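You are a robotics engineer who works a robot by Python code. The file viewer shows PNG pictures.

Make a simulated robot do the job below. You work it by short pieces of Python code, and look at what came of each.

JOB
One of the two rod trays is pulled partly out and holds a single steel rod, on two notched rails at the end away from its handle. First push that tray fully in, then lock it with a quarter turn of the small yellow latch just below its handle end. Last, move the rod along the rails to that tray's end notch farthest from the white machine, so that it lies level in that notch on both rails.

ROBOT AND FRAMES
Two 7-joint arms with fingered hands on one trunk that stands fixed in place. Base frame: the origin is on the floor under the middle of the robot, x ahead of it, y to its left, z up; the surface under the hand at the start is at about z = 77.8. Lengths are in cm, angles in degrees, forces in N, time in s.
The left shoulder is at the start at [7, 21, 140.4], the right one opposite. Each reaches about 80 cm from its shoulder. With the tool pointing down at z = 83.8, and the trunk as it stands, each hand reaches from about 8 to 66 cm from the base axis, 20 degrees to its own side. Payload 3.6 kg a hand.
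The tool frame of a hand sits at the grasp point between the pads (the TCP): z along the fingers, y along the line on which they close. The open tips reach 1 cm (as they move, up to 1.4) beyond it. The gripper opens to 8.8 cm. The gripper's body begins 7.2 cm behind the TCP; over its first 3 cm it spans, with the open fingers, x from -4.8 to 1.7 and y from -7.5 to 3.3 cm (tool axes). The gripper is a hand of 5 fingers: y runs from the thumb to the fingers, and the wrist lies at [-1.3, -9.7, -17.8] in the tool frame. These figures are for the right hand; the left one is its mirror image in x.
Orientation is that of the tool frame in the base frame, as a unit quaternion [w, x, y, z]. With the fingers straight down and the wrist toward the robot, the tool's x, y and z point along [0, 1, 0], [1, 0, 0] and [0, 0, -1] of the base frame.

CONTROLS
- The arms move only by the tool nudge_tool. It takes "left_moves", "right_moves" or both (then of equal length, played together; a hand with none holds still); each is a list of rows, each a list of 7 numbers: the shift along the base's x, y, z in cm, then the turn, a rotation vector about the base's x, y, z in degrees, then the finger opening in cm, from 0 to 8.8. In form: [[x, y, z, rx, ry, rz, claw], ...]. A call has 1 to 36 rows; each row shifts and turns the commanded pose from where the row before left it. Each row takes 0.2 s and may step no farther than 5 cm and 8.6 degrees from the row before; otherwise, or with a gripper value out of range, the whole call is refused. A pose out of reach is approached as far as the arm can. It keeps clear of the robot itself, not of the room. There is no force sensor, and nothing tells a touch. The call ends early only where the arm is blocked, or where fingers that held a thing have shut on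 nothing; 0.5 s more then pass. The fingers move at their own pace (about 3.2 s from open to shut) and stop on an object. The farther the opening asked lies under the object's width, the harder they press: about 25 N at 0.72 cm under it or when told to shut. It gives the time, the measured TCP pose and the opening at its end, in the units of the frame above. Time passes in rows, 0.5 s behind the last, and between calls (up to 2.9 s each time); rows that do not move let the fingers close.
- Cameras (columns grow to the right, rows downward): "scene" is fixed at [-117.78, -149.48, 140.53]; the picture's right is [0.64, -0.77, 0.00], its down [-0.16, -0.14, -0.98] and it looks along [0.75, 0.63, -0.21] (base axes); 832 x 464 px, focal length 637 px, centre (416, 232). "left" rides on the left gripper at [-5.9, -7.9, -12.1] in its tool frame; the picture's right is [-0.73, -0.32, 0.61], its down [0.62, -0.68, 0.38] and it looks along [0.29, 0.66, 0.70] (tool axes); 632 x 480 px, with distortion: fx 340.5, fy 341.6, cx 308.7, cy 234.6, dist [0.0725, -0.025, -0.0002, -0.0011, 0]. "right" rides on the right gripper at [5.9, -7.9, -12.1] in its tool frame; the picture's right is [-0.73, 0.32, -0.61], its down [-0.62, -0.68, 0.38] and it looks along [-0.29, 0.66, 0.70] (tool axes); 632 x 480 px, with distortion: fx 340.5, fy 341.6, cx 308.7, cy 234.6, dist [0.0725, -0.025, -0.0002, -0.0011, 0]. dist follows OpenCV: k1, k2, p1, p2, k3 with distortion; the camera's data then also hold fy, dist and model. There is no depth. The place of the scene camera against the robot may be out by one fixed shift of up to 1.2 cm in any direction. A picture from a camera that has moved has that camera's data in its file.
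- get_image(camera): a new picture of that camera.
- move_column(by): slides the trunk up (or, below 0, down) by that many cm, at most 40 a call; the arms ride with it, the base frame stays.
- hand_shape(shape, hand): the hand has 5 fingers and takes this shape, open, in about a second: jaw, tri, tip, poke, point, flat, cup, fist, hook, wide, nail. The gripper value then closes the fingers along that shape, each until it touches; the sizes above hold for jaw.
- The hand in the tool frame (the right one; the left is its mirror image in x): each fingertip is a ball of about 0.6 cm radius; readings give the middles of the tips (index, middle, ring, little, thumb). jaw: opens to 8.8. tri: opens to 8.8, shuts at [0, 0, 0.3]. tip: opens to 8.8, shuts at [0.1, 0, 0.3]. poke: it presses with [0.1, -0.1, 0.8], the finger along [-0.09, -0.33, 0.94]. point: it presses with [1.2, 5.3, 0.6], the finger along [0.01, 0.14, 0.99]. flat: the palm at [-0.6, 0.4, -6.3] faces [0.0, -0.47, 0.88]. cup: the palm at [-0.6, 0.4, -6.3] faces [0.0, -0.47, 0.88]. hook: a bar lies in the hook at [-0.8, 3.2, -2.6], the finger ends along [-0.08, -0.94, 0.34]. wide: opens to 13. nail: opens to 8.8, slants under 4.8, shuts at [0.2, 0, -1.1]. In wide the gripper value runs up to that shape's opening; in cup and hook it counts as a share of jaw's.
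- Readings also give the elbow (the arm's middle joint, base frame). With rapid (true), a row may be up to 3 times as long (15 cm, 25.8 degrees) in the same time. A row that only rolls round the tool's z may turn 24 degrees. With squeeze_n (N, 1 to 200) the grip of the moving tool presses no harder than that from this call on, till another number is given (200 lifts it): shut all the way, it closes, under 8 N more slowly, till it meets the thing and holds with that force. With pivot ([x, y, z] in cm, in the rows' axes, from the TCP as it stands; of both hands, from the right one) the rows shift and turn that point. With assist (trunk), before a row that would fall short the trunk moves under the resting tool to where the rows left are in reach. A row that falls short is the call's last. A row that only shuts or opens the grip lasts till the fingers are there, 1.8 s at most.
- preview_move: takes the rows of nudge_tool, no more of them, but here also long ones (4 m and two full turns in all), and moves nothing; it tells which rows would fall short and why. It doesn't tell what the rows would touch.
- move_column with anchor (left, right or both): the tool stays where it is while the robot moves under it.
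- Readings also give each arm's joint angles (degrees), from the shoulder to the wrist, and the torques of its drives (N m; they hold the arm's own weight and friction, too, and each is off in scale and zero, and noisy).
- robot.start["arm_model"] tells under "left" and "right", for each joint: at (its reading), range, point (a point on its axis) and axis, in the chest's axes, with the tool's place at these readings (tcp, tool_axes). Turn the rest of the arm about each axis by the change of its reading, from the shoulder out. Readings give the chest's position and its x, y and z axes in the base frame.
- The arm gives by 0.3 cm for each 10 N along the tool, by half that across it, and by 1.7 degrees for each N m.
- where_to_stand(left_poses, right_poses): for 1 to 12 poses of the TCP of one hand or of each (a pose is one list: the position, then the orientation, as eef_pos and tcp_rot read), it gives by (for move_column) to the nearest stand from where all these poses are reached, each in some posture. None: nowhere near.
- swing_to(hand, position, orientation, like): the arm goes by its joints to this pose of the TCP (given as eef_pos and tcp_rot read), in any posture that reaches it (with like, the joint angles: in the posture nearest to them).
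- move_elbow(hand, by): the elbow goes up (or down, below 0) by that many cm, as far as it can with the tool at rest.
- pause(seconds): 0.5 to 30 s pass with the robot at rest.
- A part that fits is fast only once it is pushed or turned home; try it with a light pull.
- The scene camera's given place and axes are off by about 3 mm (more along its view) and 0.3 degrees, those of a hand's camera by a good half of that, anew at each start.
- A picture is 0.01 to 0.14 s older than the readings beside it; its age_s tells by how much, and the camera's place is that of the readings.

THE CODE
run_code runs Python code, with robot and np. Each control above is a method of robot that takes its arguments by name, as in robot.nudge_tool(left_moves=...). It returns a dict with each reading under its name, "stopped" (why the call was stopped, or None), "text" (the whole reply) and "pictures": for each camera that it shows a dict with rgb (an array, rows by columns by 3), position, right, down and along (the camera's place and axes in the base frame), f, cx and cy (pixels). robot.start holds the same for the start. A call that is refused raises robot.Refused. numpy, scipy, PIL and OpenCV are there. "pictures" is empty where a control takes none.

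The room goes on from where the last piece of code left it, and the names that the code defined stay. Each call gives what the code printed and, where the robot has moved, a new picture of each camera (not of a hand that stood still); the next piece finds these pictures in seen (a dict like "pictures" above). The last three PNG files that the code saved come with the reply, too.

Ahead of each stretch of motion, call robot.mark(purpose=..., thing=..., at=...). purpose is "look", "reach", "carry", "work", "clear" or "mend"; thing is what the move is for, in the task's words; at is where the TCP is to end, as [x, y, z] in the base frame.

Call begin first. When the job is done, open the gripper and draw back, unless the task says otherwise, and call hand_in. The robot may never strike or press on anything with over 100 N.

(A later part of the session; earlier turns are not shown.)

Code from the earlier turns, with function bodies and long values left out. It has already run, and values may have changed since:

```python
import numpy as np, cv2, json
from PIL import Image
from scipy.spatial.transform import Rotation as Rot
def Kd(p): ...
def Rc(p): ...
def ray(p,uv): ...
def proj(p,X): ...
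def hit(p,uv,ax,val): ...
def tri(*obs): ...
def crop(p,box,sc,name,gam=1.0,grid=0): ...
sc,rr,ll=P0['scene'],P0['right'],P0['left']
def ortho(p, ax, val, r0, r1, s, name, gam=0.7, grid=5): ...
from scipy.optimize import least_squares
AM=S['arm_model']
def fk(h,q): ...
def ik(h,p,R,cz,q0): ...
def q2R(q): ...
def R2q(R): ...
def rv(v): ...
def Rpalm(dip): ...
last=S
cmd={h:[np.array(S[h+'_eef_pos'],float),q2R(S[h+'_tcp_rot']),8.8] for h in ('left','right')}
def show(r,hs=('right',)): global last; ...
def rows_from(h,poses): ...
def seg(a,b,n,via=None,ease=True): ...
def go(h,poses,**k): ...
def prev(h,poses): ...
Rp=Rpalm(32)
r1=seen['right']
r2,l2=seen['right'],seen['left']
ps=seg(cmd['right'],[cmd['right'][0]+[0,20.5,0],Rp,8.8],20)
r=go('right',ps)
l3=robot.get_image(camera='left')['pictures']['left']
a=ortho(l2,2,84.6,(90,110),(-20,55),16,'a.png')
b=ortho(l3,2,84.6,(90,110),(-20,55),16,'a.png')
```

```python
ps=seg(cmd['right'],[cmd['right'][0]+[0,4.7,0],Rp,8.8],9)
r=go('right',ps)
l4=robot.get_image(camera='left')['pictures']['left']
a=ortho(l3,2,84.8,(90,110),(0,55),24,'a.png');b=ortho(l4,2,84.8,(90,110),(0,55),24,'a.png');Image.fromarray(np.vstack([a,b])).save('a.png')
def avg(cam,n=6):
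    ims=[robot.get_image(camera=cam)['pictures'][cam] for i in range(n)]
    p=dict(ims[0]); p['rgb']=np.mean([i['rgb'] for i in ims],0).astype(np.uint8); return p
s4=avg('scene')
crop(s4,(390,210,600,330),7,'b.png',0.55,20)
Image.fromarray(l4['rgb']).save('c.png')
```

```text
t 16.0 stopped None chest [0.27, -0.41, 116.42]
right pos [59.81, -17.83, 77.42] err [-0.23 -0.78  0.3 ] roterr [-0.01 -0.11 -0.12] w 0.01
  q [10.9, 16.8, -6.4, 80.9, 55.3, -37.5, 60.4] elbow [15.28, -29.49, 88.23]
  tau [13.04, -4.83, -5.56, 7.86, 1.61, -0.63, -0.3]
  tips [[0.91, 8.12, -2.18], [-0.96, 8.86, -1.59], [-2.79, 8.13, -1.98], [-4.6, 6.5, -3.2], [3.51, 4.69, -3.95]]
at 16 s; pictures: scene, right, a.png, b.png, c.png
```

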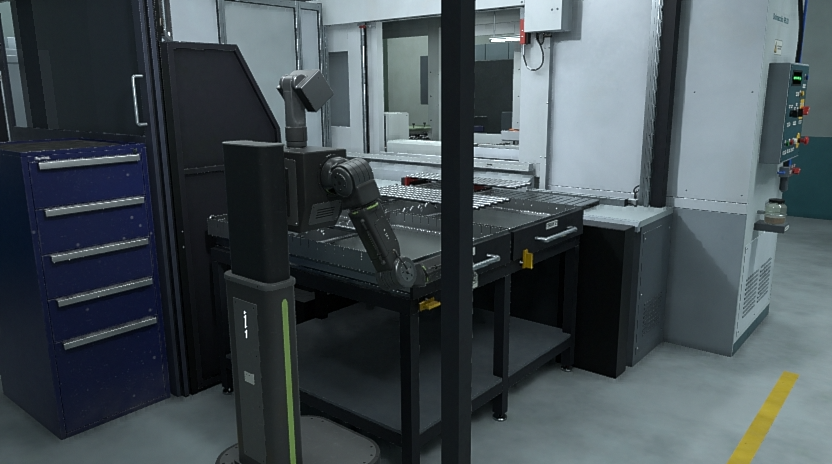

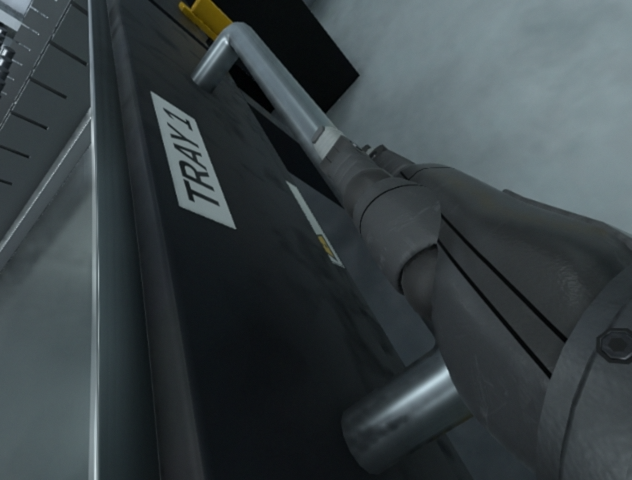

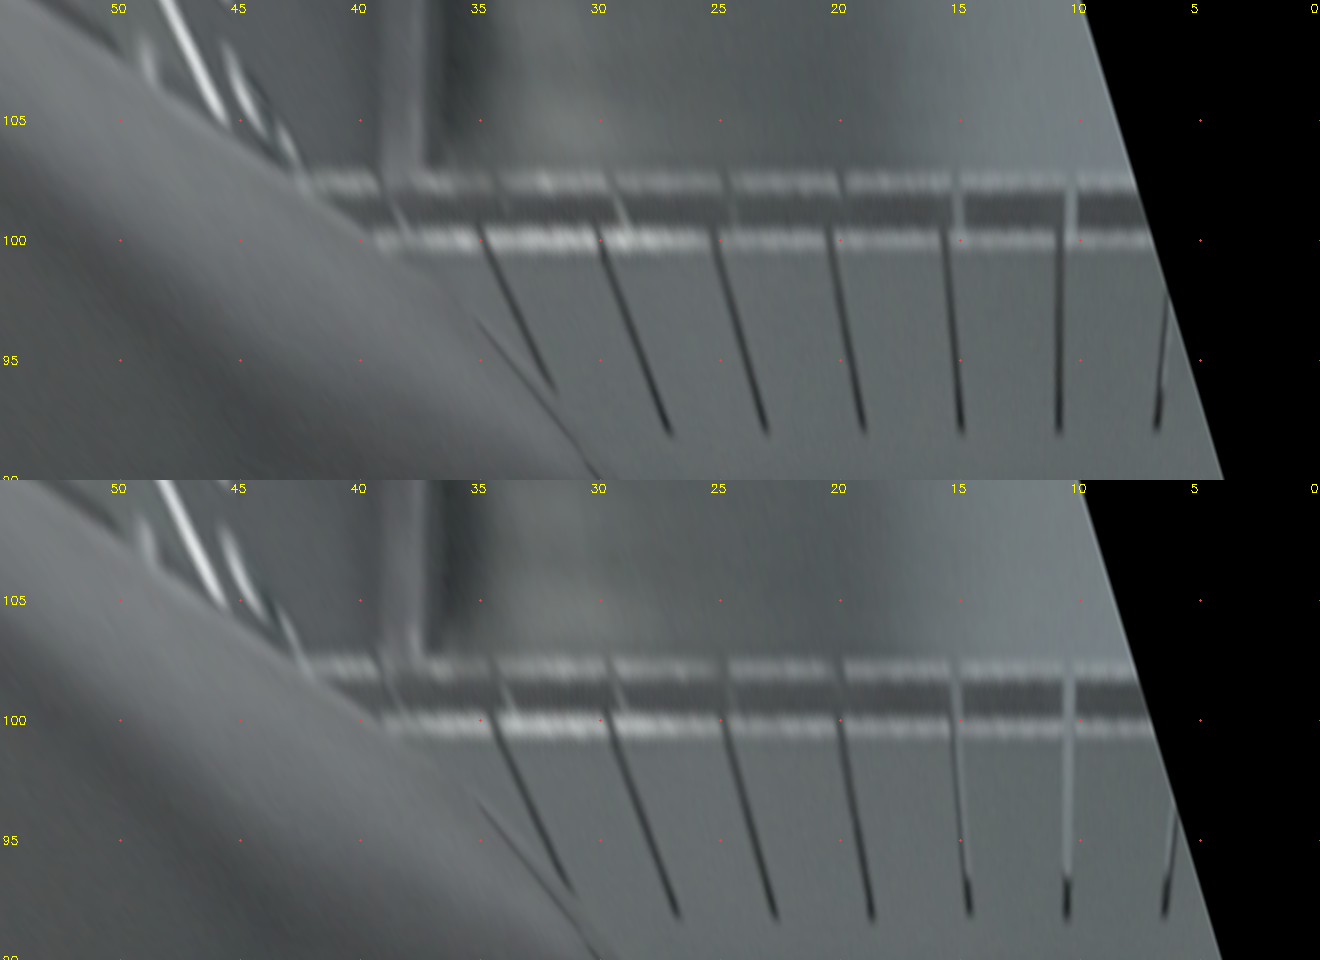

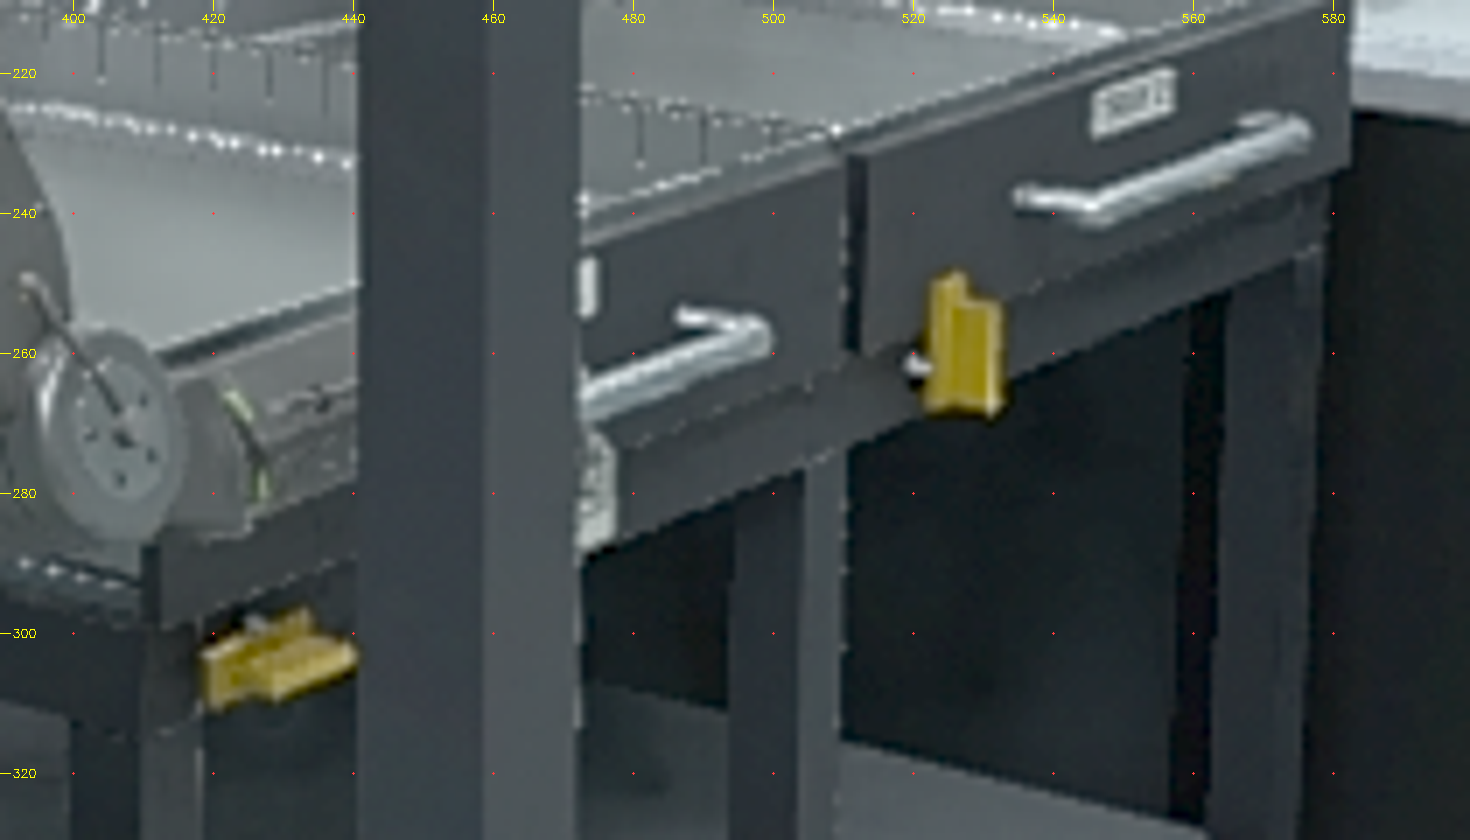

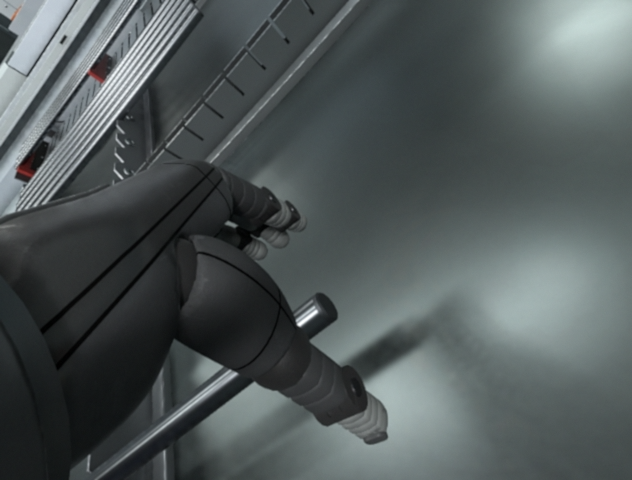

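```python
r4=seen['right']
# scene camera offset from known points
print(proj(s4,[[99.7,-16.3,84.6],[118.9,-23.2,77.8],[81,-22.9,77.8]]), proj(sc,[[54.3,-42.8,77.8],[99.7,-36.4,84.6]]))
s4c=dict(s4); s4c['position']=s4['position']+np.array([-0.3,0.2,-1.1])
print(proj(s4c,[[99.7,-16.3,84.6],[118.9,-23.2,77.8],[81,-22.9,77.8],[54.3,-42.8,77.8],[99.7,-36.4,84.6]]))
a=ortho(s4c,1,-19.3,(60,82),(30,56),26,'a.png',0.55,2);b=ortho(s4c,1,-19.3,(60,82),(95,121),26,'a.png',0.55,2);Image.fromarray(np.hstack([a,b])).save('a.png')
crop(r4,(140,0,280,110),8,'b.png',0.6,20)
piv=np.array([44,-21.5,69.])
def Rlatch(a,th):
    z=np.array([np.sin(np.radians(a)),np.cos(np.radians(a)),0]);y=np.array([0,0,1.])
    return rv([0,th,0])@np.c_[np.cross(y,z),y,z]
q00=np.array(last['right_joint angles'])
for cz in (116,105,98,92):
  for a in (20,35,50):
    q=q00
    for th in (90,45,20,0):
        q,e,el,w=ik('right',piv+rv([0,th,0])@[-1.5,0,0],Rlatch(a,th),cz,q);print(cz,a,th,q,round(e,2),el,w)
```

```text
[[507.05 233.33]
 [544.69 243.73]
 [495.15 261.45]] [[501.93 287.73]
 [551.73 240.55]]
[[507.96 230.63]
 [545.57 241.14]
 [496.11 258.57]
 [503.04 284.42]
 [552.71 237.71]]
116 20 90 [ -2.36  13.84  15.1   72.44  93.52 -67.27 -22.97] 0.0 [  8.74 -29.06  85.96] [ 34.31 -38.64  75.41]
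116 20 45 [  7.07  25.23 -17.68  41.77 156.64 -79.   -95.81] 0.02 [ 13.37 -33.26  88.09] [ 32.61 -38.64  66.7 ]
116 20 20 [   2.33   26.81  -19.44   52.82  162.    -79.   -115.99] 6.09 [ 11.03 -33.96  87.98] [ 32.13 -36.6   67.86]
116 20 0 [   0.85   28.52  -21.36   59.96  162.    -79.   -131.48] 11.2 [ 10.27 -34.7   88.24] [ 32.72 -35.29  69.46]
116 35 90 [ -7.51  21.66   5.06  85.75  85.36 -53.59 -14.14] 0.0 [  6.32 -32.54  87.09] [ 34.31 -36.79  79.67]
116 35 45 [ -3.66   4.54  25.78  65.08 110.96 -74.37 -83.45] 0.0 [  7.83 -24.67  85.06] [ 29.6  -36.79  69.7 ]
116 35 20 [   0.45   22.33  -12.99   48.74  162.    -79.   -125.28] 2.2 [ 10.22 -32.04  87.05] [ 29.89 -36.03  65.75]
116 35 0 [  -2.66   22.36  -12.58   57.42  162.    -79.   -138.14] 8.3 [  8.67 -32.07  86.94] [ 30.23 -34.36  67.29]
116 50 90 [ -7.92  37.95 -13.04  96.47  71.09 -35.96   7.14] 0.0 [  6.57 -39.33  90.9 ] [ 34.31 -33.89  83.32]
116 50 45 [-12.57   1.63  22.28  80.4  110.02 -57.05 -87.24] 0.0 [  3.12 -22.96  85.15] [ 27.02 -33.89  72.28]
116 50 20 [  -3.69    6.77   16.66   52.61  137.78  -79.   -125.17] 0.0 [  7.99 -25.43  85.17] [ 27.23 -33.89  64.8 ]
116 50 0 [  -5.19   15.37   -4.18   55.37  162.    -79.   -145.82] 5.89 [  7.37 -28.91  85.87] [ 27.87 -32.39  65.27]
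105 20 90 [ -8.58  20.72  13.83  97.9   92.25 -63.72   0.35] 0.0 [  5.7  -32.49  76.09] [ 34.31 -38.64  75.4 ]
105 20 45 [ -4.64   7.07  24.73  81.74 114.19 -79.   -59.38] 0.0 [  7.34 -25.97  74.24] [ 32.62 -38.64  66.68]
105 20 20 [  -0.89   30.32  -12.18   66.83  162.    -79.   -106.53] 0.54 [  9.58 -35.94  77.82] [ 34.42 -38.43  62.55]
105 20 0 [  -2.07   30.66  -13.01   73.02  162.    -79.   -121.65] 5.88 [  9.02 -36.07  77.85] [ 34.88 -36.62  64.15]
105 35 90 [-11.04  32.48   5.3  107.23  81.75 -53.14  10.1 ] 0.0 [  5.07 -37.68  78.83] [ 34.31 -36.79  79.67]
105 35 45 [-12.42   5.34  23.81  95.67 107.89 -64.76 -61.05] 0.0 [  3.21 -25.01  74.34] [ 29.6  -36.79  69.7 ]
105 35 20 [ -7.31   5.79  22.63  78.72 127.51 -79.   -94.86] 0.0 [  5.95 -25.19  74.14] [ 30.65 -36.79  63.55]
105 35 0 [  -5.78   24.26   -5.81   70.98  162.    -79.   -129.41] 2.57 [  7.21 -33.32  76.41] [ 32.31 -35.92  61.59]
105 50 90 [ -9.42  46.5   -6.03 115.37  64.59 -45.49  28.31] 0.0 [  6.5  -43.02  83.13] [ 34.31 -33.9   83.32]
105 50 45 [-20.01   5.48  19.57 107.32 100.82 -47.74 -62.47] 0.0 [ -0.68 -24.88  75.08] [ 27.02 -33.89  72.27]
105 50 20 [-12.17  -4.38  28.98  89.81 120.04 -70.45 -99.17] 0.0 [  3.18 -20.05  74.1 ] [ 27.23 -33.89  64.79]
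105 50 0 [  -8.94   14.46    4.22   70.29  158.37  -79.   -135.99] 0.01 [  5.42 -28.85  74.9 ] [ 29.68 -33.89  59.32]
98 20 90 [ -8.85  25.77  15.03 109.37  91.09 -63.24  14.3 ] 0.0 [  5.73 -35.    70.24] [ 34.31 -38.64  75.4 ]
98 20 45 [ -6.14   5.92  27.1   97.43 110.71 -75.73 -45.4 ] 0.0 [  6.49 -25.47  67.17] [ 32.62 -38.64  66.68]
98 20 20 [ -5.2   16.22  14.17  84.04 137.54 -79.   -82.43] 0.0 [  7.32 -30.24  68.26] [ 34.66 -38.64  62.09]
98 20 0 [  -2.75   31.39   -7.38   80.24  162.    -79.   -114.6 ] 2.65 [  8.77 -36.64  71.16] [ 36.32 -37.64  61.34]
98 35 90 [ -9.77  37.49   8.61 116.97  80.12 -56.84  23.43] 0.0 [  5.89 -40.    73.43] [ 34.31 -36.79  79.67]
98 35 45 [-14.07   7.61  24.09 109.69 103.96 -60.55 -46.65] 0.0 [  2.38 -26.22  67.65] [ 29.6  -36.79  69.7 ]
98 35 20 [ -7.77  -0.47  29.91  95.99 118.41 -77.22 -78.92] 0.0 [  5.51 -22.18  66.9 ] [ 30.65 -36.79  63.55]
98 35 0 [  -7.6    17.91    8.05   81.69  151.46  -79.   -115.39] 0.0 [  6.17 -30.81  68.45] [ 33.32 -36.79  59.31]
98 50 90 [ -7.04  48.34   0.79 123.73  65.4  -55.59  36.31] 0.0 [  7.53 -43.92  77.08] [ 34.31 -33.9   83.32]
98 50 45 [-22.08  11.92  18.38 120.51  93.57 -41.92 -44.42] 0.0 [ -1.5  -28.22  68.95] [ 27.02 -33.89  72.27]
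98 50 20 [-15.32  -4.16  27.79 106.05 116.65 -62.93 -86.76] 0.0 [  1.53 -20.11  67.35] [ 27.23 -33.89  64.79]
98 50 0 [  -9.03   -3.77   28.17   90.27  131.71  -79.   -110.69] 0.0 [  4.88 -20.34  66.92] [ 29.68 -33.89  59.31]
92 20 90 [ -6.71  30.04  16.87 116.87  90.34 -64.32  26.  ] 0.0 [  6.86 -37.07  65.37] [ 34.31 -38.64  75.4 ]
92 20 45 [ -5.8    7.31  27.75 108.11 108.73 -72.21 -33.87] 0.0 [  6.67 -26.23  61.29] [ 32.62 -38.64  66.68]
92 20 20 [ -3.62   8.71  24.28  96.69 126.89 -79.   -66.52] 0.0 [  7.9  -26.81  61.4 ] [ 34.66 -38.64  62.08]
92 20 0 [  -2.32   31.12   -1.79   85.68  161.09  -79.   -107.31] 0.01 [  8.99 -36.76  65.25] [ 37.59 -38.64  59.31]
92 35 90 [ -5.94  40.73  11.96 123.    80.14 -62.1   33.6 ] 0.0 [  7.61 -41.46  68.63] [ 34.31 -36.79  79.67]
92 35 45 [-13.31  10.64  24.95 119.48  99.77 -58.   -33.32] 0.0 [  2.84 -27.85  61.91] [ 29.6  -36.79  69.7 ]
92 35 20 [ -7.94  -0.44  30.47 107.87 115.71 -72.34 -67.84] 0.0 [  5.4  -22.22  60.9 ] [ 30.65 -36.79  63.54]
92 35 0 [ -6.14   5.51  23.63  95.5  134.77 -79.   -95.65] 0.0 [  6.55 -25.09  61.11] [ 33.32 -36.79  59.31]
92 50 90 [ -1.52  50.2    4.95 128.49  68.48 -64.2   42.68] 0.0 [  9.51 -44.71  72.14] [ 34.31 -33.9   83.32]
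92 50 45 [-22.55  21.    17.92 129.85  85.9  -36.37 -25.77] 0.0 [ -1.15 -32.81  64.41] [ 27.02 -33.89  72.27]
92 50 20 [-16.45  -1.61  26.6  117.65 113.04 -56.07 -75.41] 0.0 [  0.96 -21.42  61.45] [ 27.23 -33.89  64.79]
92 50 0 [ -9.04  -7.34  31.01 103.8  126.29 -74.08 -99.23] 0.0 [  4.81 -18.55  61.01] [ 29.68 -33.89  59.31]
at 16 s; pictures: a.png, b.png
```

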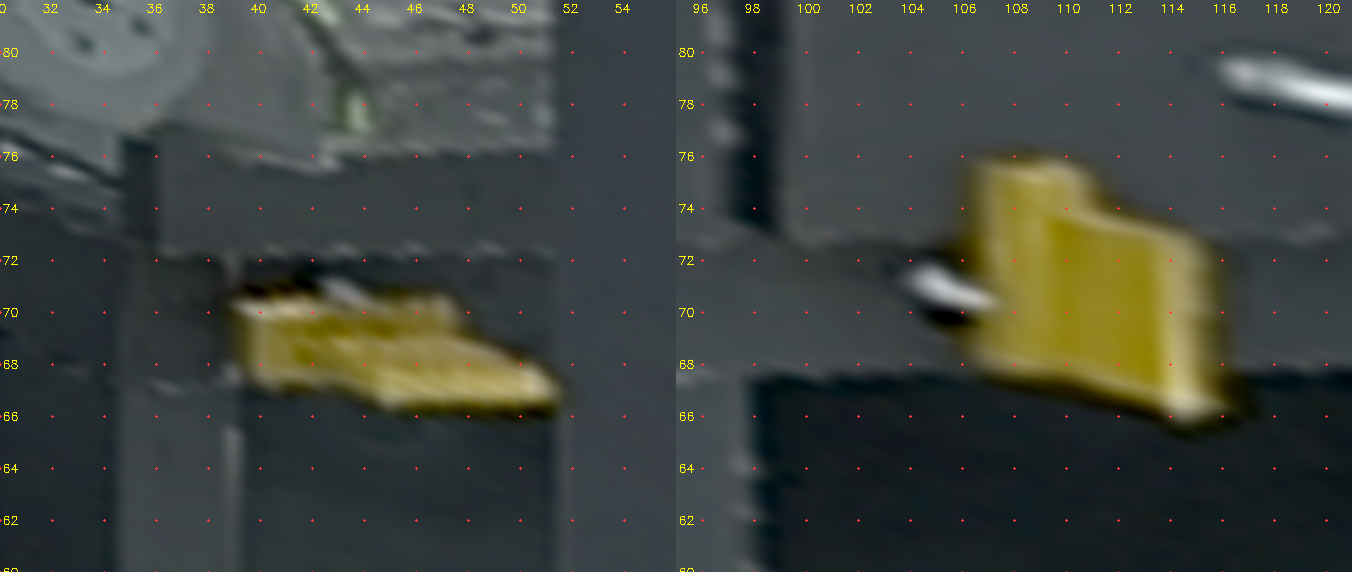

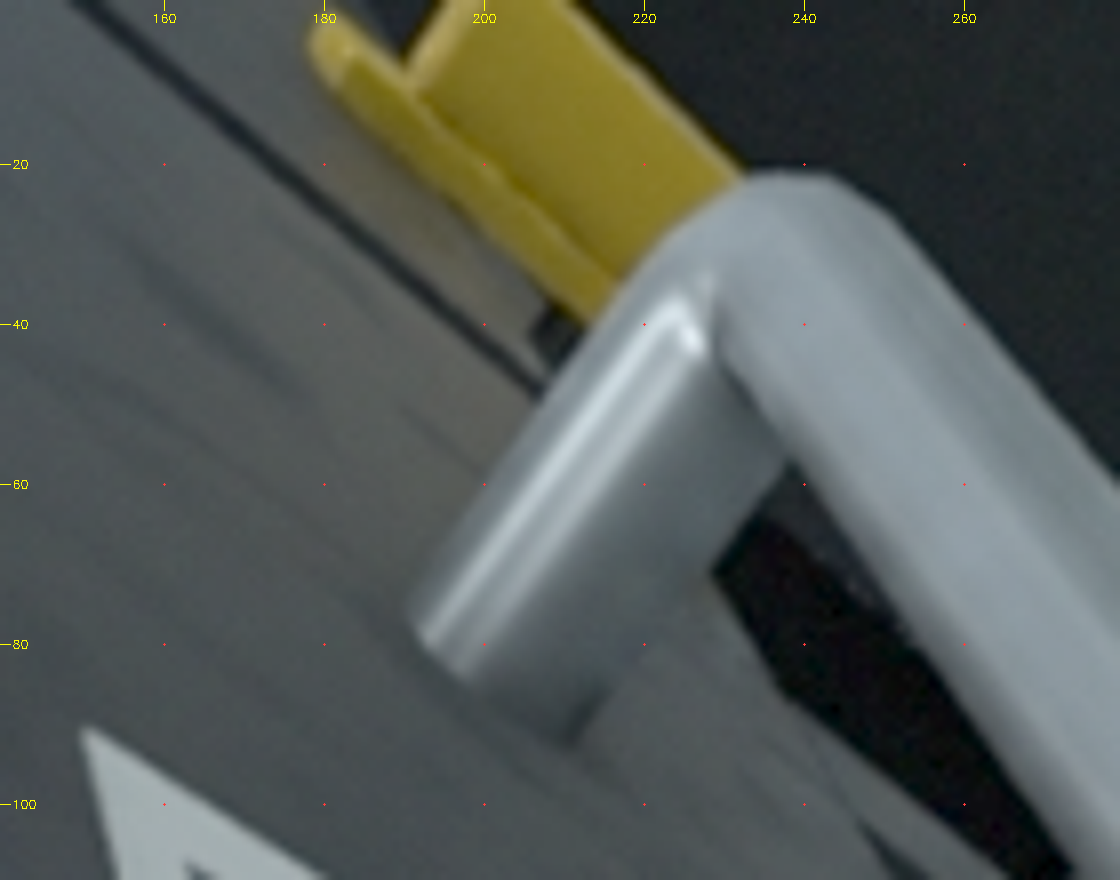

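```python
def Rlatch(a,th,b=0,sg=1):
    z=np.array([np.sin(np.radians(a)),np.cos(np.radians(a)),0]);y=np.array([0,0,1.*sg])
    return rv([0,th,0])@np.c_[np.cross(y,z),y,z]@rv([b,0,0])
def ikm(h,p,R,cz,q0):
    c=np.array([0.43,0,cz-0.4]);rg=np.array(AM[h]['range']);q0=np.clip(q0,rg[:,0]+1.1,rg[:,1]-1.1)
    def f(q):
        a,b,_=fk(h,q);m=np.minimum(q-rg[:,0],rg[:,1]-q)
        return np.r_[a+c-p,Rot.from_matrix(b@R.T).as_rotvec()*30,np.maximum(0,30-m)*0.01,(q-q0)*0.0005]
    s=least_squares(f,q0,bounds=(rg[:,0]+1,rg[:,1]-1),max_nfev=60);pts=fk(h,s.x)[2]+c
    return s.x,np.linalg.norm(s.fun[:6]),pts[3],pts[5]
np.set_printoptions(precision=1,suppress=True,linewidth=200)
piv=np.array([45,-21.5,69.3])
for sg in (1,-1):
 for cz in (116,105):
  for a in (20,40,55):
   for b in (15,30):
    q=q00
    for th in ((90,45,0) if sg==1 else (0,45,90)):
        q,e,el,w=ikm('right',piv+rv([0,th,0])@[-1.5,0,0],Rlatch(a,th,b,sg),cz,q)
        if th!=45: print(sg,cz,a,b,th,q,round(e,2),el,w)
```

```text
1 116 20 15 90 [ 15.5  40.2 -35.8  58.8 136.  -58.4 -32.6] 0.0 [ 16.  -39.5  92.7] [ 40.2 -40.4  76.4]
1 116 20 15 0 [   9.1   33.3  -32.6   52.   163.   -80.  -134. ] 5.91 [ 13.8 -36.5  89.9] [ 35.1 -38.1  69.9]
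1 116 20 30 90 [ 32.5  35.9 -53.7  39.  139.  -75.3 -35.4] 0.01 [ 22.7 -37.1  94.5] [ 45.5 -41.   76.6]
1 116 20 30 0 [  17.2   36.1  -44.    44.8  163.   -80.  -134.7] 1.01 [ 16.8 -37.4  91.5] [ 37.2 -40.5  70.7]
1 116 40 15 90 [  7.   40.5 -21.9  79.6  96.7 -51.2  -7. ] 0.0 [ 12.7 -40.1  92.1] [ 40.2 -37.4  82.5]
1 116 40 15 0 [   3.3   24.8  -18.3   47.   163.   -80.  -141.9] 1.7 [ 11.5 -33.   87.6] [ 31.2 -36.7  66.2]
1 116 40 30 90 [ 36.5  49.  -66.7  66.4 127.  -52.2 -16.6] 0.0 [ 21.2 -42.4  98.6] [ 45.5 -37.8  82.9]
1 116 40 30 0 [  -3.3   22.7   -3.6   60.7  139.8  -68.4 -127.7] 0.01 [  8.4 -32.7  87.2] [ 31.4 -37.8  69.8]
1 116 55 15 90 [  6.8  42.4 -23.8  90.8  72.  -51.1  12.3] 0.0 [ 12.6 -40.8  92.7] [ 40.2 -33.8  86.2]
1 116 55 15 0 [  -2.1    9.    11.9   49.8  141.9  -79.9 -140.5] 0.01 [  8.9 -26.4  85.4] [ 28.1 -33.8  64.6]
1 116 55 30 90 [ 33.8  50.4 -59.5  78.9  96.3 -51.5   8.2] 0.0 [ 20.3 -43.   98.6] [ 45.5 -34.1  86.7]
1 116 55 30 0 [ -11.8   13.1    7.    71.6  136.3  -57.2 -129.7] 0.0 [  3.9 -28.3  85.9] [ 27.6 -34.1  69.8]
1 105 20 15 90 [  8.4  51.9 -25.9  86.  129.7 -51.7 -11.8] 0.0 [ 12.7 -44.3  85.3] [ 40.2 -40.4  76.4]
1 105 20 15 0 [   6.    38.6  -24.1   66.4  163.   -80.  -123.7] 0.93 [ 12.4 -39.2  80.4] [ 37.5 -40.   65.3]
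1 105 20 30 90 [ 29.7  53.1 -49.7  72.8 139.1 -65.3 -16.8] 0.01 [ 18.8 -44.2  88.1] [ 45.5 -41.   76.5]
1 105 20 30 0 [   1.1   38.3  -11.9   76.7  142.7  -72.3 -109.9] 0.01 [ 10.4 -39.5  80.3] [ 37.7 -41.   69.8]
1 105 40 15 90 [  7.1  53.3 -20.3  99.5  96.4 -51.2  12.6] 0.0 [ 12.2 -45.   86. ] [ 40.2 -37.4  82.5]
1 105 40 15 0 [  -9.2   19.2    6.9   79.   142.4  -70.9 -118.3] 0.01 [  5.4 -31.4  75.7] [ 31.8 -37.4  64.6]
1 105 40 30 90 [ 43.9  61.7 -67.   87.5 123.9 -52.1   0.3] 0.0 [ 19.7 -46.7  93.3] [ 45.5 -37.8  82.9]
1 105 40 30 0 [ -14.2   28.3    2.8   92.1  135.6  -54.3 -108.8] 0.0 [  3.4 -35.7  77.8] [ 31.4 -37.8  69.8]
1 105 55 15 90 [ 15.5  59.3 -31.4 107.6  77.9 -51.2  30.5] 0.0 [ 14.1 -46.6  89. ] [ 40.2 -33.8  86.2]
1 105 55 15 0 [-13.9  38.4 -20.2  88.   10.9  52.5  21.1] 0.0 [  3.9 -39.2  80. ] [ 28.1 -33.8  64.5]
1 105 55 30 90 [ 53.   63.  -74.4  95.9 103.1 -51.8  20.6] 0.0 [ 20.7 -47.   95.4] [ 45.5 -34.1  86.7]
1 105 55 30 0 [ -9.5  56.9 -36.  101.   38.9  37.3   2.3] 0.0 [  6.5 -45.8  86.3] [ 27.6 -34.1  69.8]
-1 116 20 15 0 [  8.1  42.4 -37.1  64.4 135.3 -55.4  61.5] 0.0 [ 12.8 -40.4  92.4] [ 35.6 -39.6  74.1]
-1 116 20 15 90 [  56.5   42.4 -107.5   52.1  163.   -80.   140.5] 2.82 [ 27.1 -39.6 101.4] [ 47.5 -38.3  80.4]
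-1 116 20 30 0 [ 12.4  30.7 -29.9  41.7 139.6 -75.9  48.6] 0.01 [ 15.5 -35.4  89.7] [ 35.4 -40.1  68.8]
-1 116 20 30 90 [ 35.1  45.2 -68.   54.7 143.9 -77.3 148. ] 0.01 [ 21.5 -40.9  97.1] [ 44.5 -40.1  78.9]
-1 116 40 15 0 [-12.3  21.4   1.2  79.6 101.2 -51.1  79.8] 0.0 [  3.9 -32.2  87.1] [ 29.9 -35.8  74.1]
-1 116 40 15 90 [  62.5   43.4 -107.9   59.2  146.9  -72.4  158.2] 0.01 [ 28.2 -40.  103.7] [ 49.7 -35.8  84.4]
-1 116 40 30 0 [ -5.8  25.1 -10.6  62.6 135.5 -56.1  52.5] 0.0 [  7.2 -33.5  87.5] [ 29.5 -36.2  68.8]
-1 116 40 30 90 [  57.5   53.7 -101.5   75.6  144.2  -52.5  160.3] 0.0 [ 24.1 -44.  104.2] [ 44.5 -36.2  84.8]
-1 116 55 15 0 [-17.7   7.   11.9  87.6  87.4 -44.9  86. ] 0.0 [  0.6 -25.3  85.8] [ 26.6 -31.8  74.1]
-1 116 55 15 90 [  77.2   41.1 -127.7   70.7  145.6  -59.3  171. ] 0.01 [ 30.7 -39.4 108.5] [ 49.8 -31.8  87.6]
-1 116 55 30 0 [-13.2   7.8  10.5  72.1 116.9 -51.2  58. ] 0.0 [  3.  -25.6  85.5] [ 26.2 -32.1  68.8]
-1 116 55 30 90 [  81.9   47.8 -134.2   85.9  146.2  -35.9  171. ] 0.02 [ 28.8 -42.3 110.6] [ 44.5 -32.1  88.1]
-1 105 20 15 0 [ -2.9  52.2 -21.3  92.  124.9 -51.3  84. ] 0.0 [  8.9 -44.6  84.9] [ 35.6 -39.6  74.1]
-1 105 20 15 90 [  70.6   53.4 -110.5   70.9  163.   -80.   150.8] 1.13 [ 26.1 -44.   96.9] [ 48.8 -39.   79.2]
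-1 105 20 30 0 [ -1.6  44.1 -20.1  80.2 138.4 -61.7  68.2] 0.0 [  9.2 -41.6  81.9] [ 35.4 -40.1  68.8]
-1 105 20 30 90 [ 45.9  61.6 -76.3  81.  150.8 -69.1 159.2] 0.01 [ 19.9 -46.6  93.3] [ 44.5 -40.1  78.9]
-1 105 40 15 0 [-19.3  26.8   6.4 105.3  91.  -51.  105.3] 0.0 [  0.9 -35.1  78. ] [ 29.9 -35.8  74.1]
-1 105 40 15 90 [  84.    53.3 -120.5   80.3  151.1  -70.3  167.5] 0.01 [ 27.2 -44.1 101.1] [ 49.7 -35.8  84.4]
-1 105 40 30 0 [-17.5  25.    3.8  94.3 116.  -51.1  80.5] 0.0 [  1.6 -34.1  77.3] [ 29.5 -36.2  68.8]
-1 105 40 30 90 [  84.1   62.8 -119.9   94.2  147.9  -51.   169.6] 0.01 [ 23.1 -47.1 101.6] [ 44.5 -36.2  84.8]
-1 105 55 15 0 [-22.7   7.4  15.  113.   71.1 -51.  113. ] 0.0 [ -1.9 -25.7  75.6] [ 26.6 -31.8  74.1]
-1 105 55 15 90 [ 102.3   42.9 -146.    86.   157.3  -59.7  171. ] 0.76 [ 30.6 -40.7 107.4] [ 50.1 -32.2  87.2]
-1 105 55 30 0 [-21.9   7.   14.1 102.2  99.  -46.9  86.3] 0.0 [ -1.5 -25.4  75.4] [ 26.2 -32.1  68.8]
-1 105 55 30 90 [ 104.    51.7 -146.    97.1  152.8  -41.3  171. ] 2.04 [ 27.4 -44.  107.3] [ 45.3 -33.4  86.8]
at 16 s; pictures: none, as the robot has not moved
```

```python
np.set_printoptions(precision=2,suppress=True,linewidth=200)
robot.mark(purpose='reach',thing='small yellow latch',at=[42,-22,67.8])
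p0=cmd['right'][0]
ps=seg(cmd['right'],[[47.5,-29,71.5],Rp,8.8],10,via=[p0+[-1,-9,0]])
r=go('right',ps)
r5a=avg('right',3)
r=robot.hand_shape(shape='poke',hand='right');show(r)
r5=avg('right',3)
crop(r5a,(0,0,632,480),2,'a.png',0.6,50)
```

```text
t 19.2 stopped None chest [0.18, -0.02, 116.47]
right pos [47.22, -28.74, 71.61] err [-0.28  0.26  0.11] roterr [-0.12  0.1  -0.05] w 0.01
  q [-10.5, 25.1, 6.5, 84.0, 86.3, -37.9, 31.0] elbow [4.97, -34.33, 88.8]
  tau [6.18, 6.58, 1.56, 4.01, 0.32, 0.17, -0.22]
  tips [[1.03, 8.24, -2.09], [-0.96, 8.86, -1.59], [-2.79, 8.13, -1.98], [-4.6, 6.5, -3.2], [3.38, 4.65, -3.92]]
t 20.1 stopped None chest [0.18, -0.02, 116.47]
right pos [47.22, -28.73, 71.61] err [-0.28  0.27  0.11] roterr [-0.12  0.1  -0.05] w 0.01
  q [-10.5, 25.1, 6.5, 84.0, 86.3, -37.9, 31.1] elbow [4.97, -34.33, 88.8]
  tau [5.58, 7.17, 2.13, 3.89, 0.25, 0.12, -0.15]
  tips [[0.25, 0.34, 0.31], [-0.74, -0.28, -3.81], [-2.15, -0.64, -4.44], [-3.28, -0.74, -4.49], [0.93, 0.24, -3.21]]
at 20 s; pictures: scene, right, a.png
```

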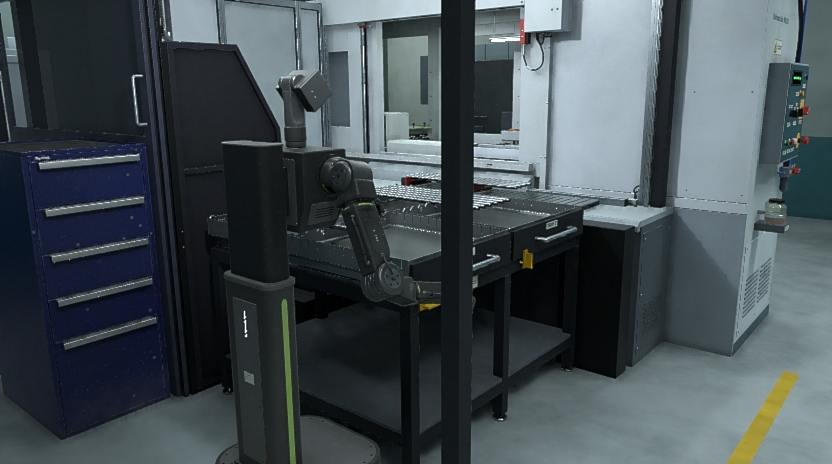

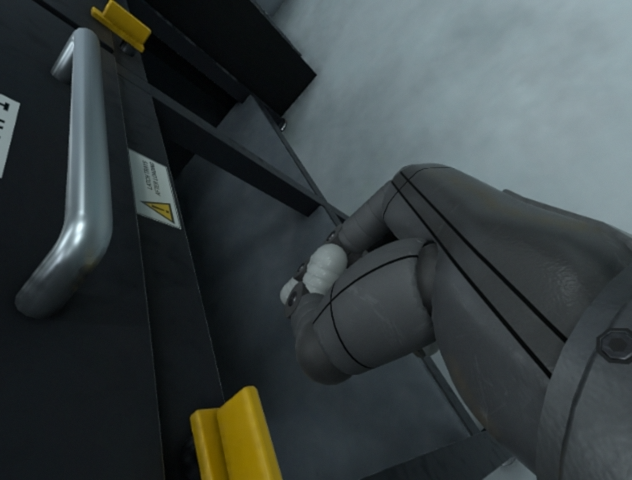

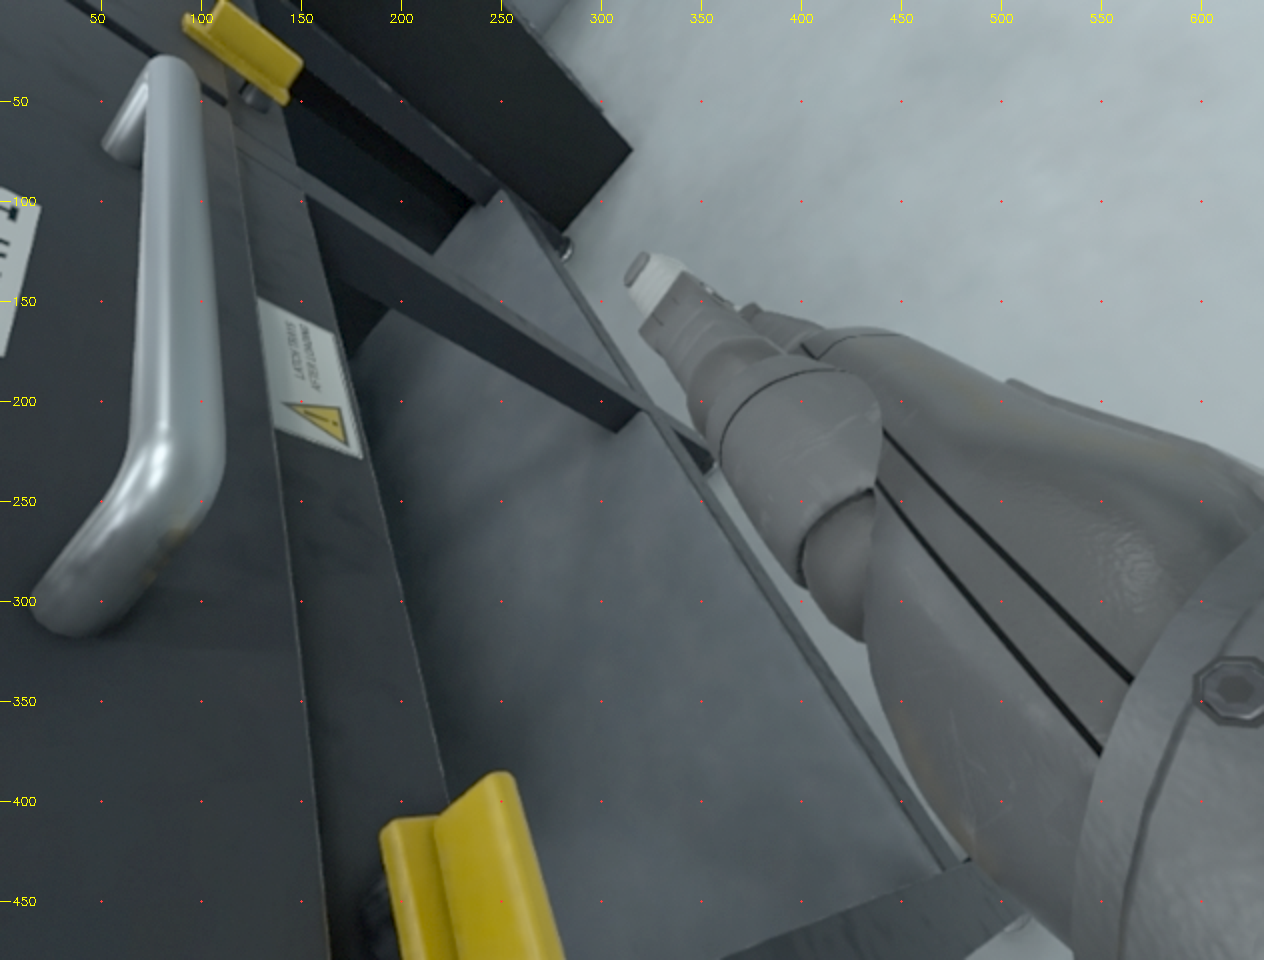

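```python
X,e=tri((r5a,(251,389)),(s4c,(439.5,303)));print('fin far outer',X,e)
print('plate far top',tri((r5a,(196,410)),(s4c,(433,297))))
TIP=np.array([0.25,0.34,0.31])
if X[1]>-24:
    ps=seg(cmd['right'],[np.array([41.8,-26.3,67.3])-Rp@TIP,Rp,8.8],6)
    r=go('right',ps)
    r6=avg('right',3)
    crop(r6,(0,0,632,480),2,'a.png',0.6,50)
```

```text
fin far outer [ 46.76 -22.31  68.98] [0.07 0.07]
plate far top (array([ 47.29, -19.17,  70.25]), array([0.04, 0.04]))
t 21.9 stopped None chest [0.16, -0.01, 116.47]
right pos [41.17, -26.32, 67.53] err [-0.12  0.09  0.21] roterr [-0.04  0.07 -0.19] w 0.01
  q [-18.9, 19.0, 8.7, 84.7, 91.5, -36.3, 18.3] elbow [0.58, -31.48, 88.29]
  tau [3.12, 6.14, 1.62, 4.05, 0.16, 0.07, -0.08]
  tips [[0.27, 0.12, 0.32], [-0.7, -0.23, -3.97], [-2.13, -0.7, -4.59], [-3.12, -0.73, -5.32], [0.42, -0.29, -3.42]]
at 22 s; pictures: scene, right, a.png
```

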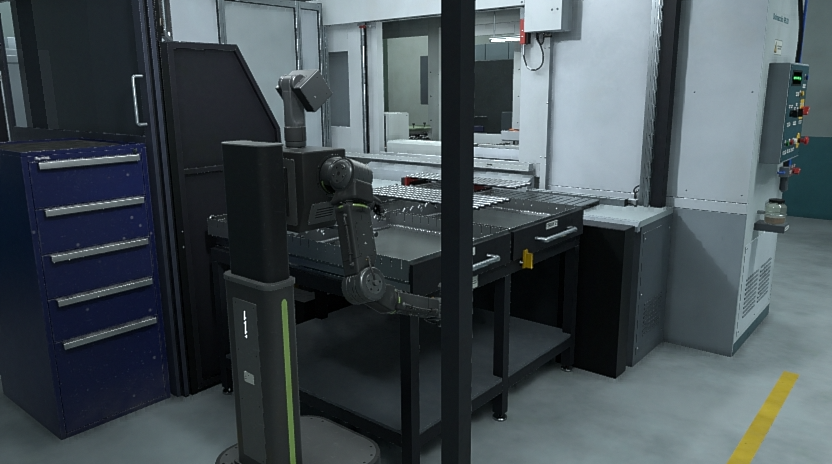

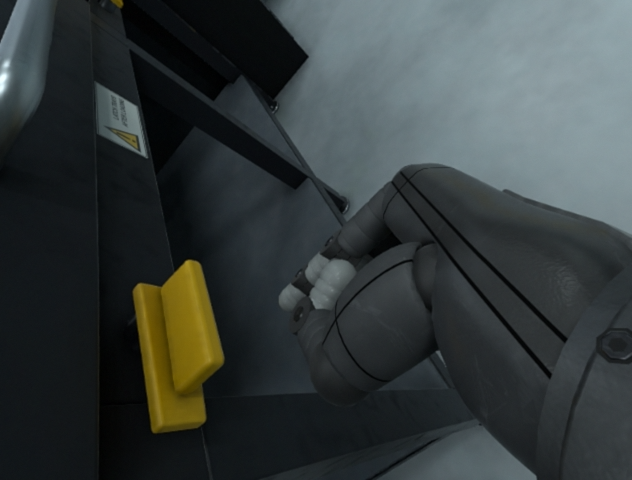

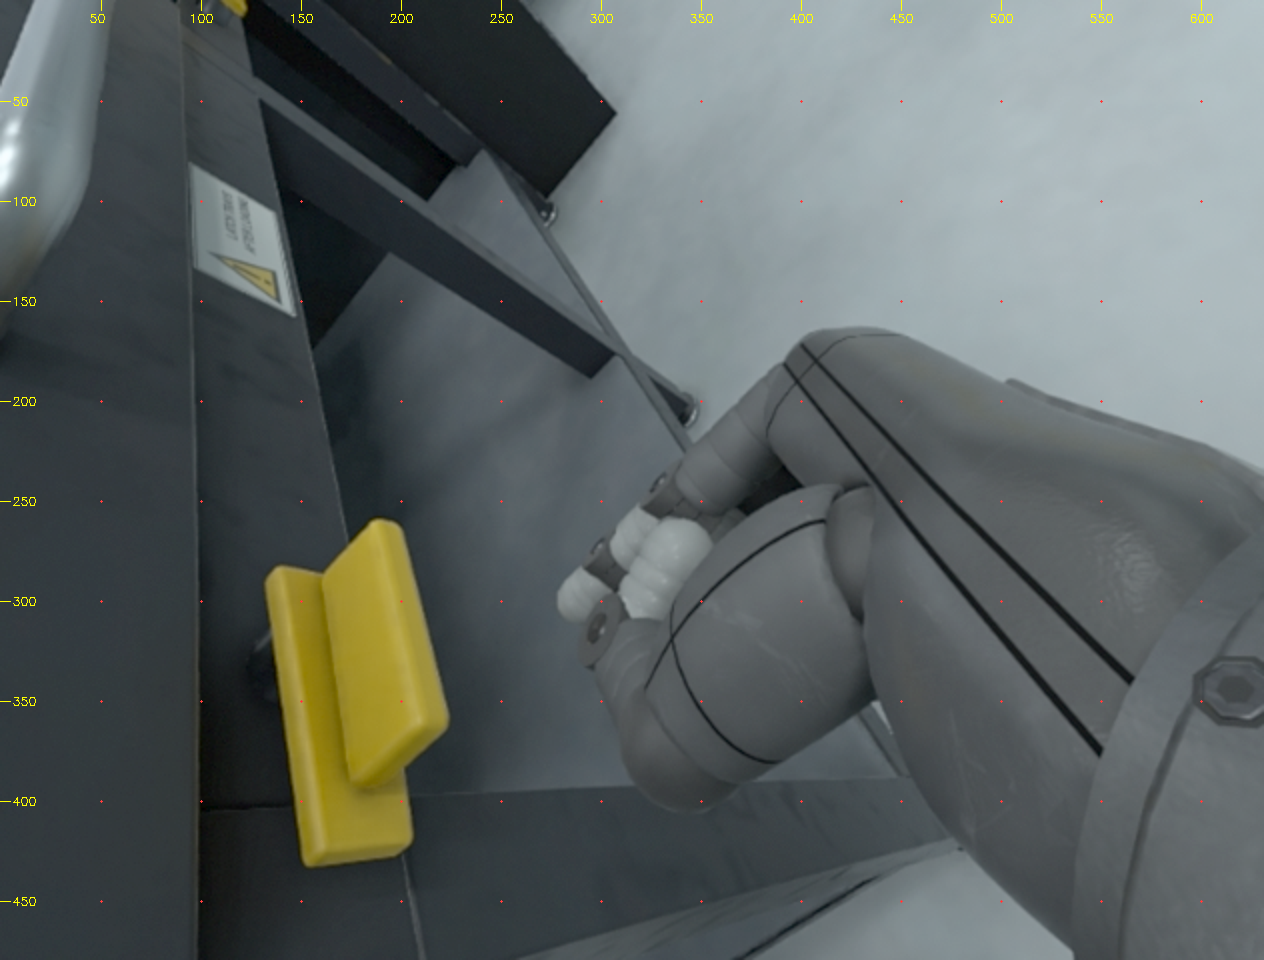

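```python
print('fin far outer',tri((r5a,(252,386)),(r6,(196,260))))
print('plate far top',tri((r5a,(196,409)),(r6,(138,283))))
print('junction',tri((r5a,(218,408)),(r6,(161,287))))
from scipy.spatial import ConvexHull
import itertools
def ymask(p,sc=4):
    a=cv2.resize(p['rgb'],None,fx=sc,fy=sc,interpolation=cv2.INTER_CUBIC).astype(float)
    return ((a[...,0]+a[...,1])/2-a[...,2])
def ycont(p,box,thr=35):
    m=(ymask(p)>thr).astype(np.uint8);mm=np.zeros_like(m);mm[box[1]*4:box[3]*4,box[0]*4:box[2]*4]=1
    c=max(cv2.findContours(m*mm,cv2.RETR_EXTERNAL,cv2.CHAIN_APPROX_NONE)[0],key=len)[:,0].astype(float)
    c=(c+.5)/4-.5;return c[(c[:,1]<477)&(c[:,1]>2)][::6]
dirs=np.array([d for d in itertools.product((-1,0,1),repeat=3) if any(d)],float);dirs/=np.linalg.norm(dirs,axis=1)[:,None]
def rbox(x,y,z,r=0.2):
    P=np.array(list(itertools.product((x[0]+r,x[1]-r),(y[0]+r,y[1]-r),(z[0]+r,z[1]-r))));return (P[:,None]+dirs*r).reshape(-1,3)
def sd(p,pts,c):
    h=ConvexHull(proj(p,pts));return (c@h.equations[:,:2].T+h.equations[:,2]).max(1)
def boxes(v):
    x0,x1,fx0,fx1,yb,yp,yf,zc,hw,ht=v
    return rbox((x0,x1),(yp,yb),(zc-hw,zc+hw)),rbox((fx0,fx1),(yf,yp+.3),(zc-ht,zc+ht))
obs=[(r5a,ycont(r5a,(180,370,300,480)),1),(r6,ycont(r6,(120,250,240,450)),1),(s4c,ycont(s4c,(410,290,445,315),25),1)]
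def f(v):
    A,B=boxes(v);return np.concatenate([w*np.minimum(sd(p,A,c),sd(p,B,c)) for p,c,w in obs])
s=least_squares(f,[39.5,47.3,41,47.2,-18.7,-19.5,-22.4,69,1.3,.5]);LV=s.x;print(LV,np.std(s.fun))
ortho(r6,1,-16.6,(62,78),(34,54),50,'a.png',0.4,1)
ortho(r5a,1,-16.6,(62,78),(34,54),50,'b.png',0.4,1)
ortho(r5a,0,108,(62,80),(-26,-12),50,'c.png',0.5,1)
print('label',tri((r5a,(180,228)),(r6,(147,157))),tri((r5a,(166,166)),(r6,(137,106))))
```

```text
fin far outer (array([ 47.15, -21.86,  68.33]), array([0.09, 0.09]))
plate far top (array([ 47.55, -18.82,  69.86]), array([0.04, 0.04]))
junction (array([ 47.34, -19.12,  68.65]), array([0.01, 0.01]))
[ 39.86  47.76  41.04  47.43 -17.89 -18.74 -21.6   68.21   1.35   0.49] 1.7023417913463703
label (array([ 66.86, -16.47,  65.96]), array([0.09, 0.09])) (array([ 78.13, -16.42,  65.82]), array([0.04, 0.04]))
at 22 s; pictures: a.png, b.png, c.png
```

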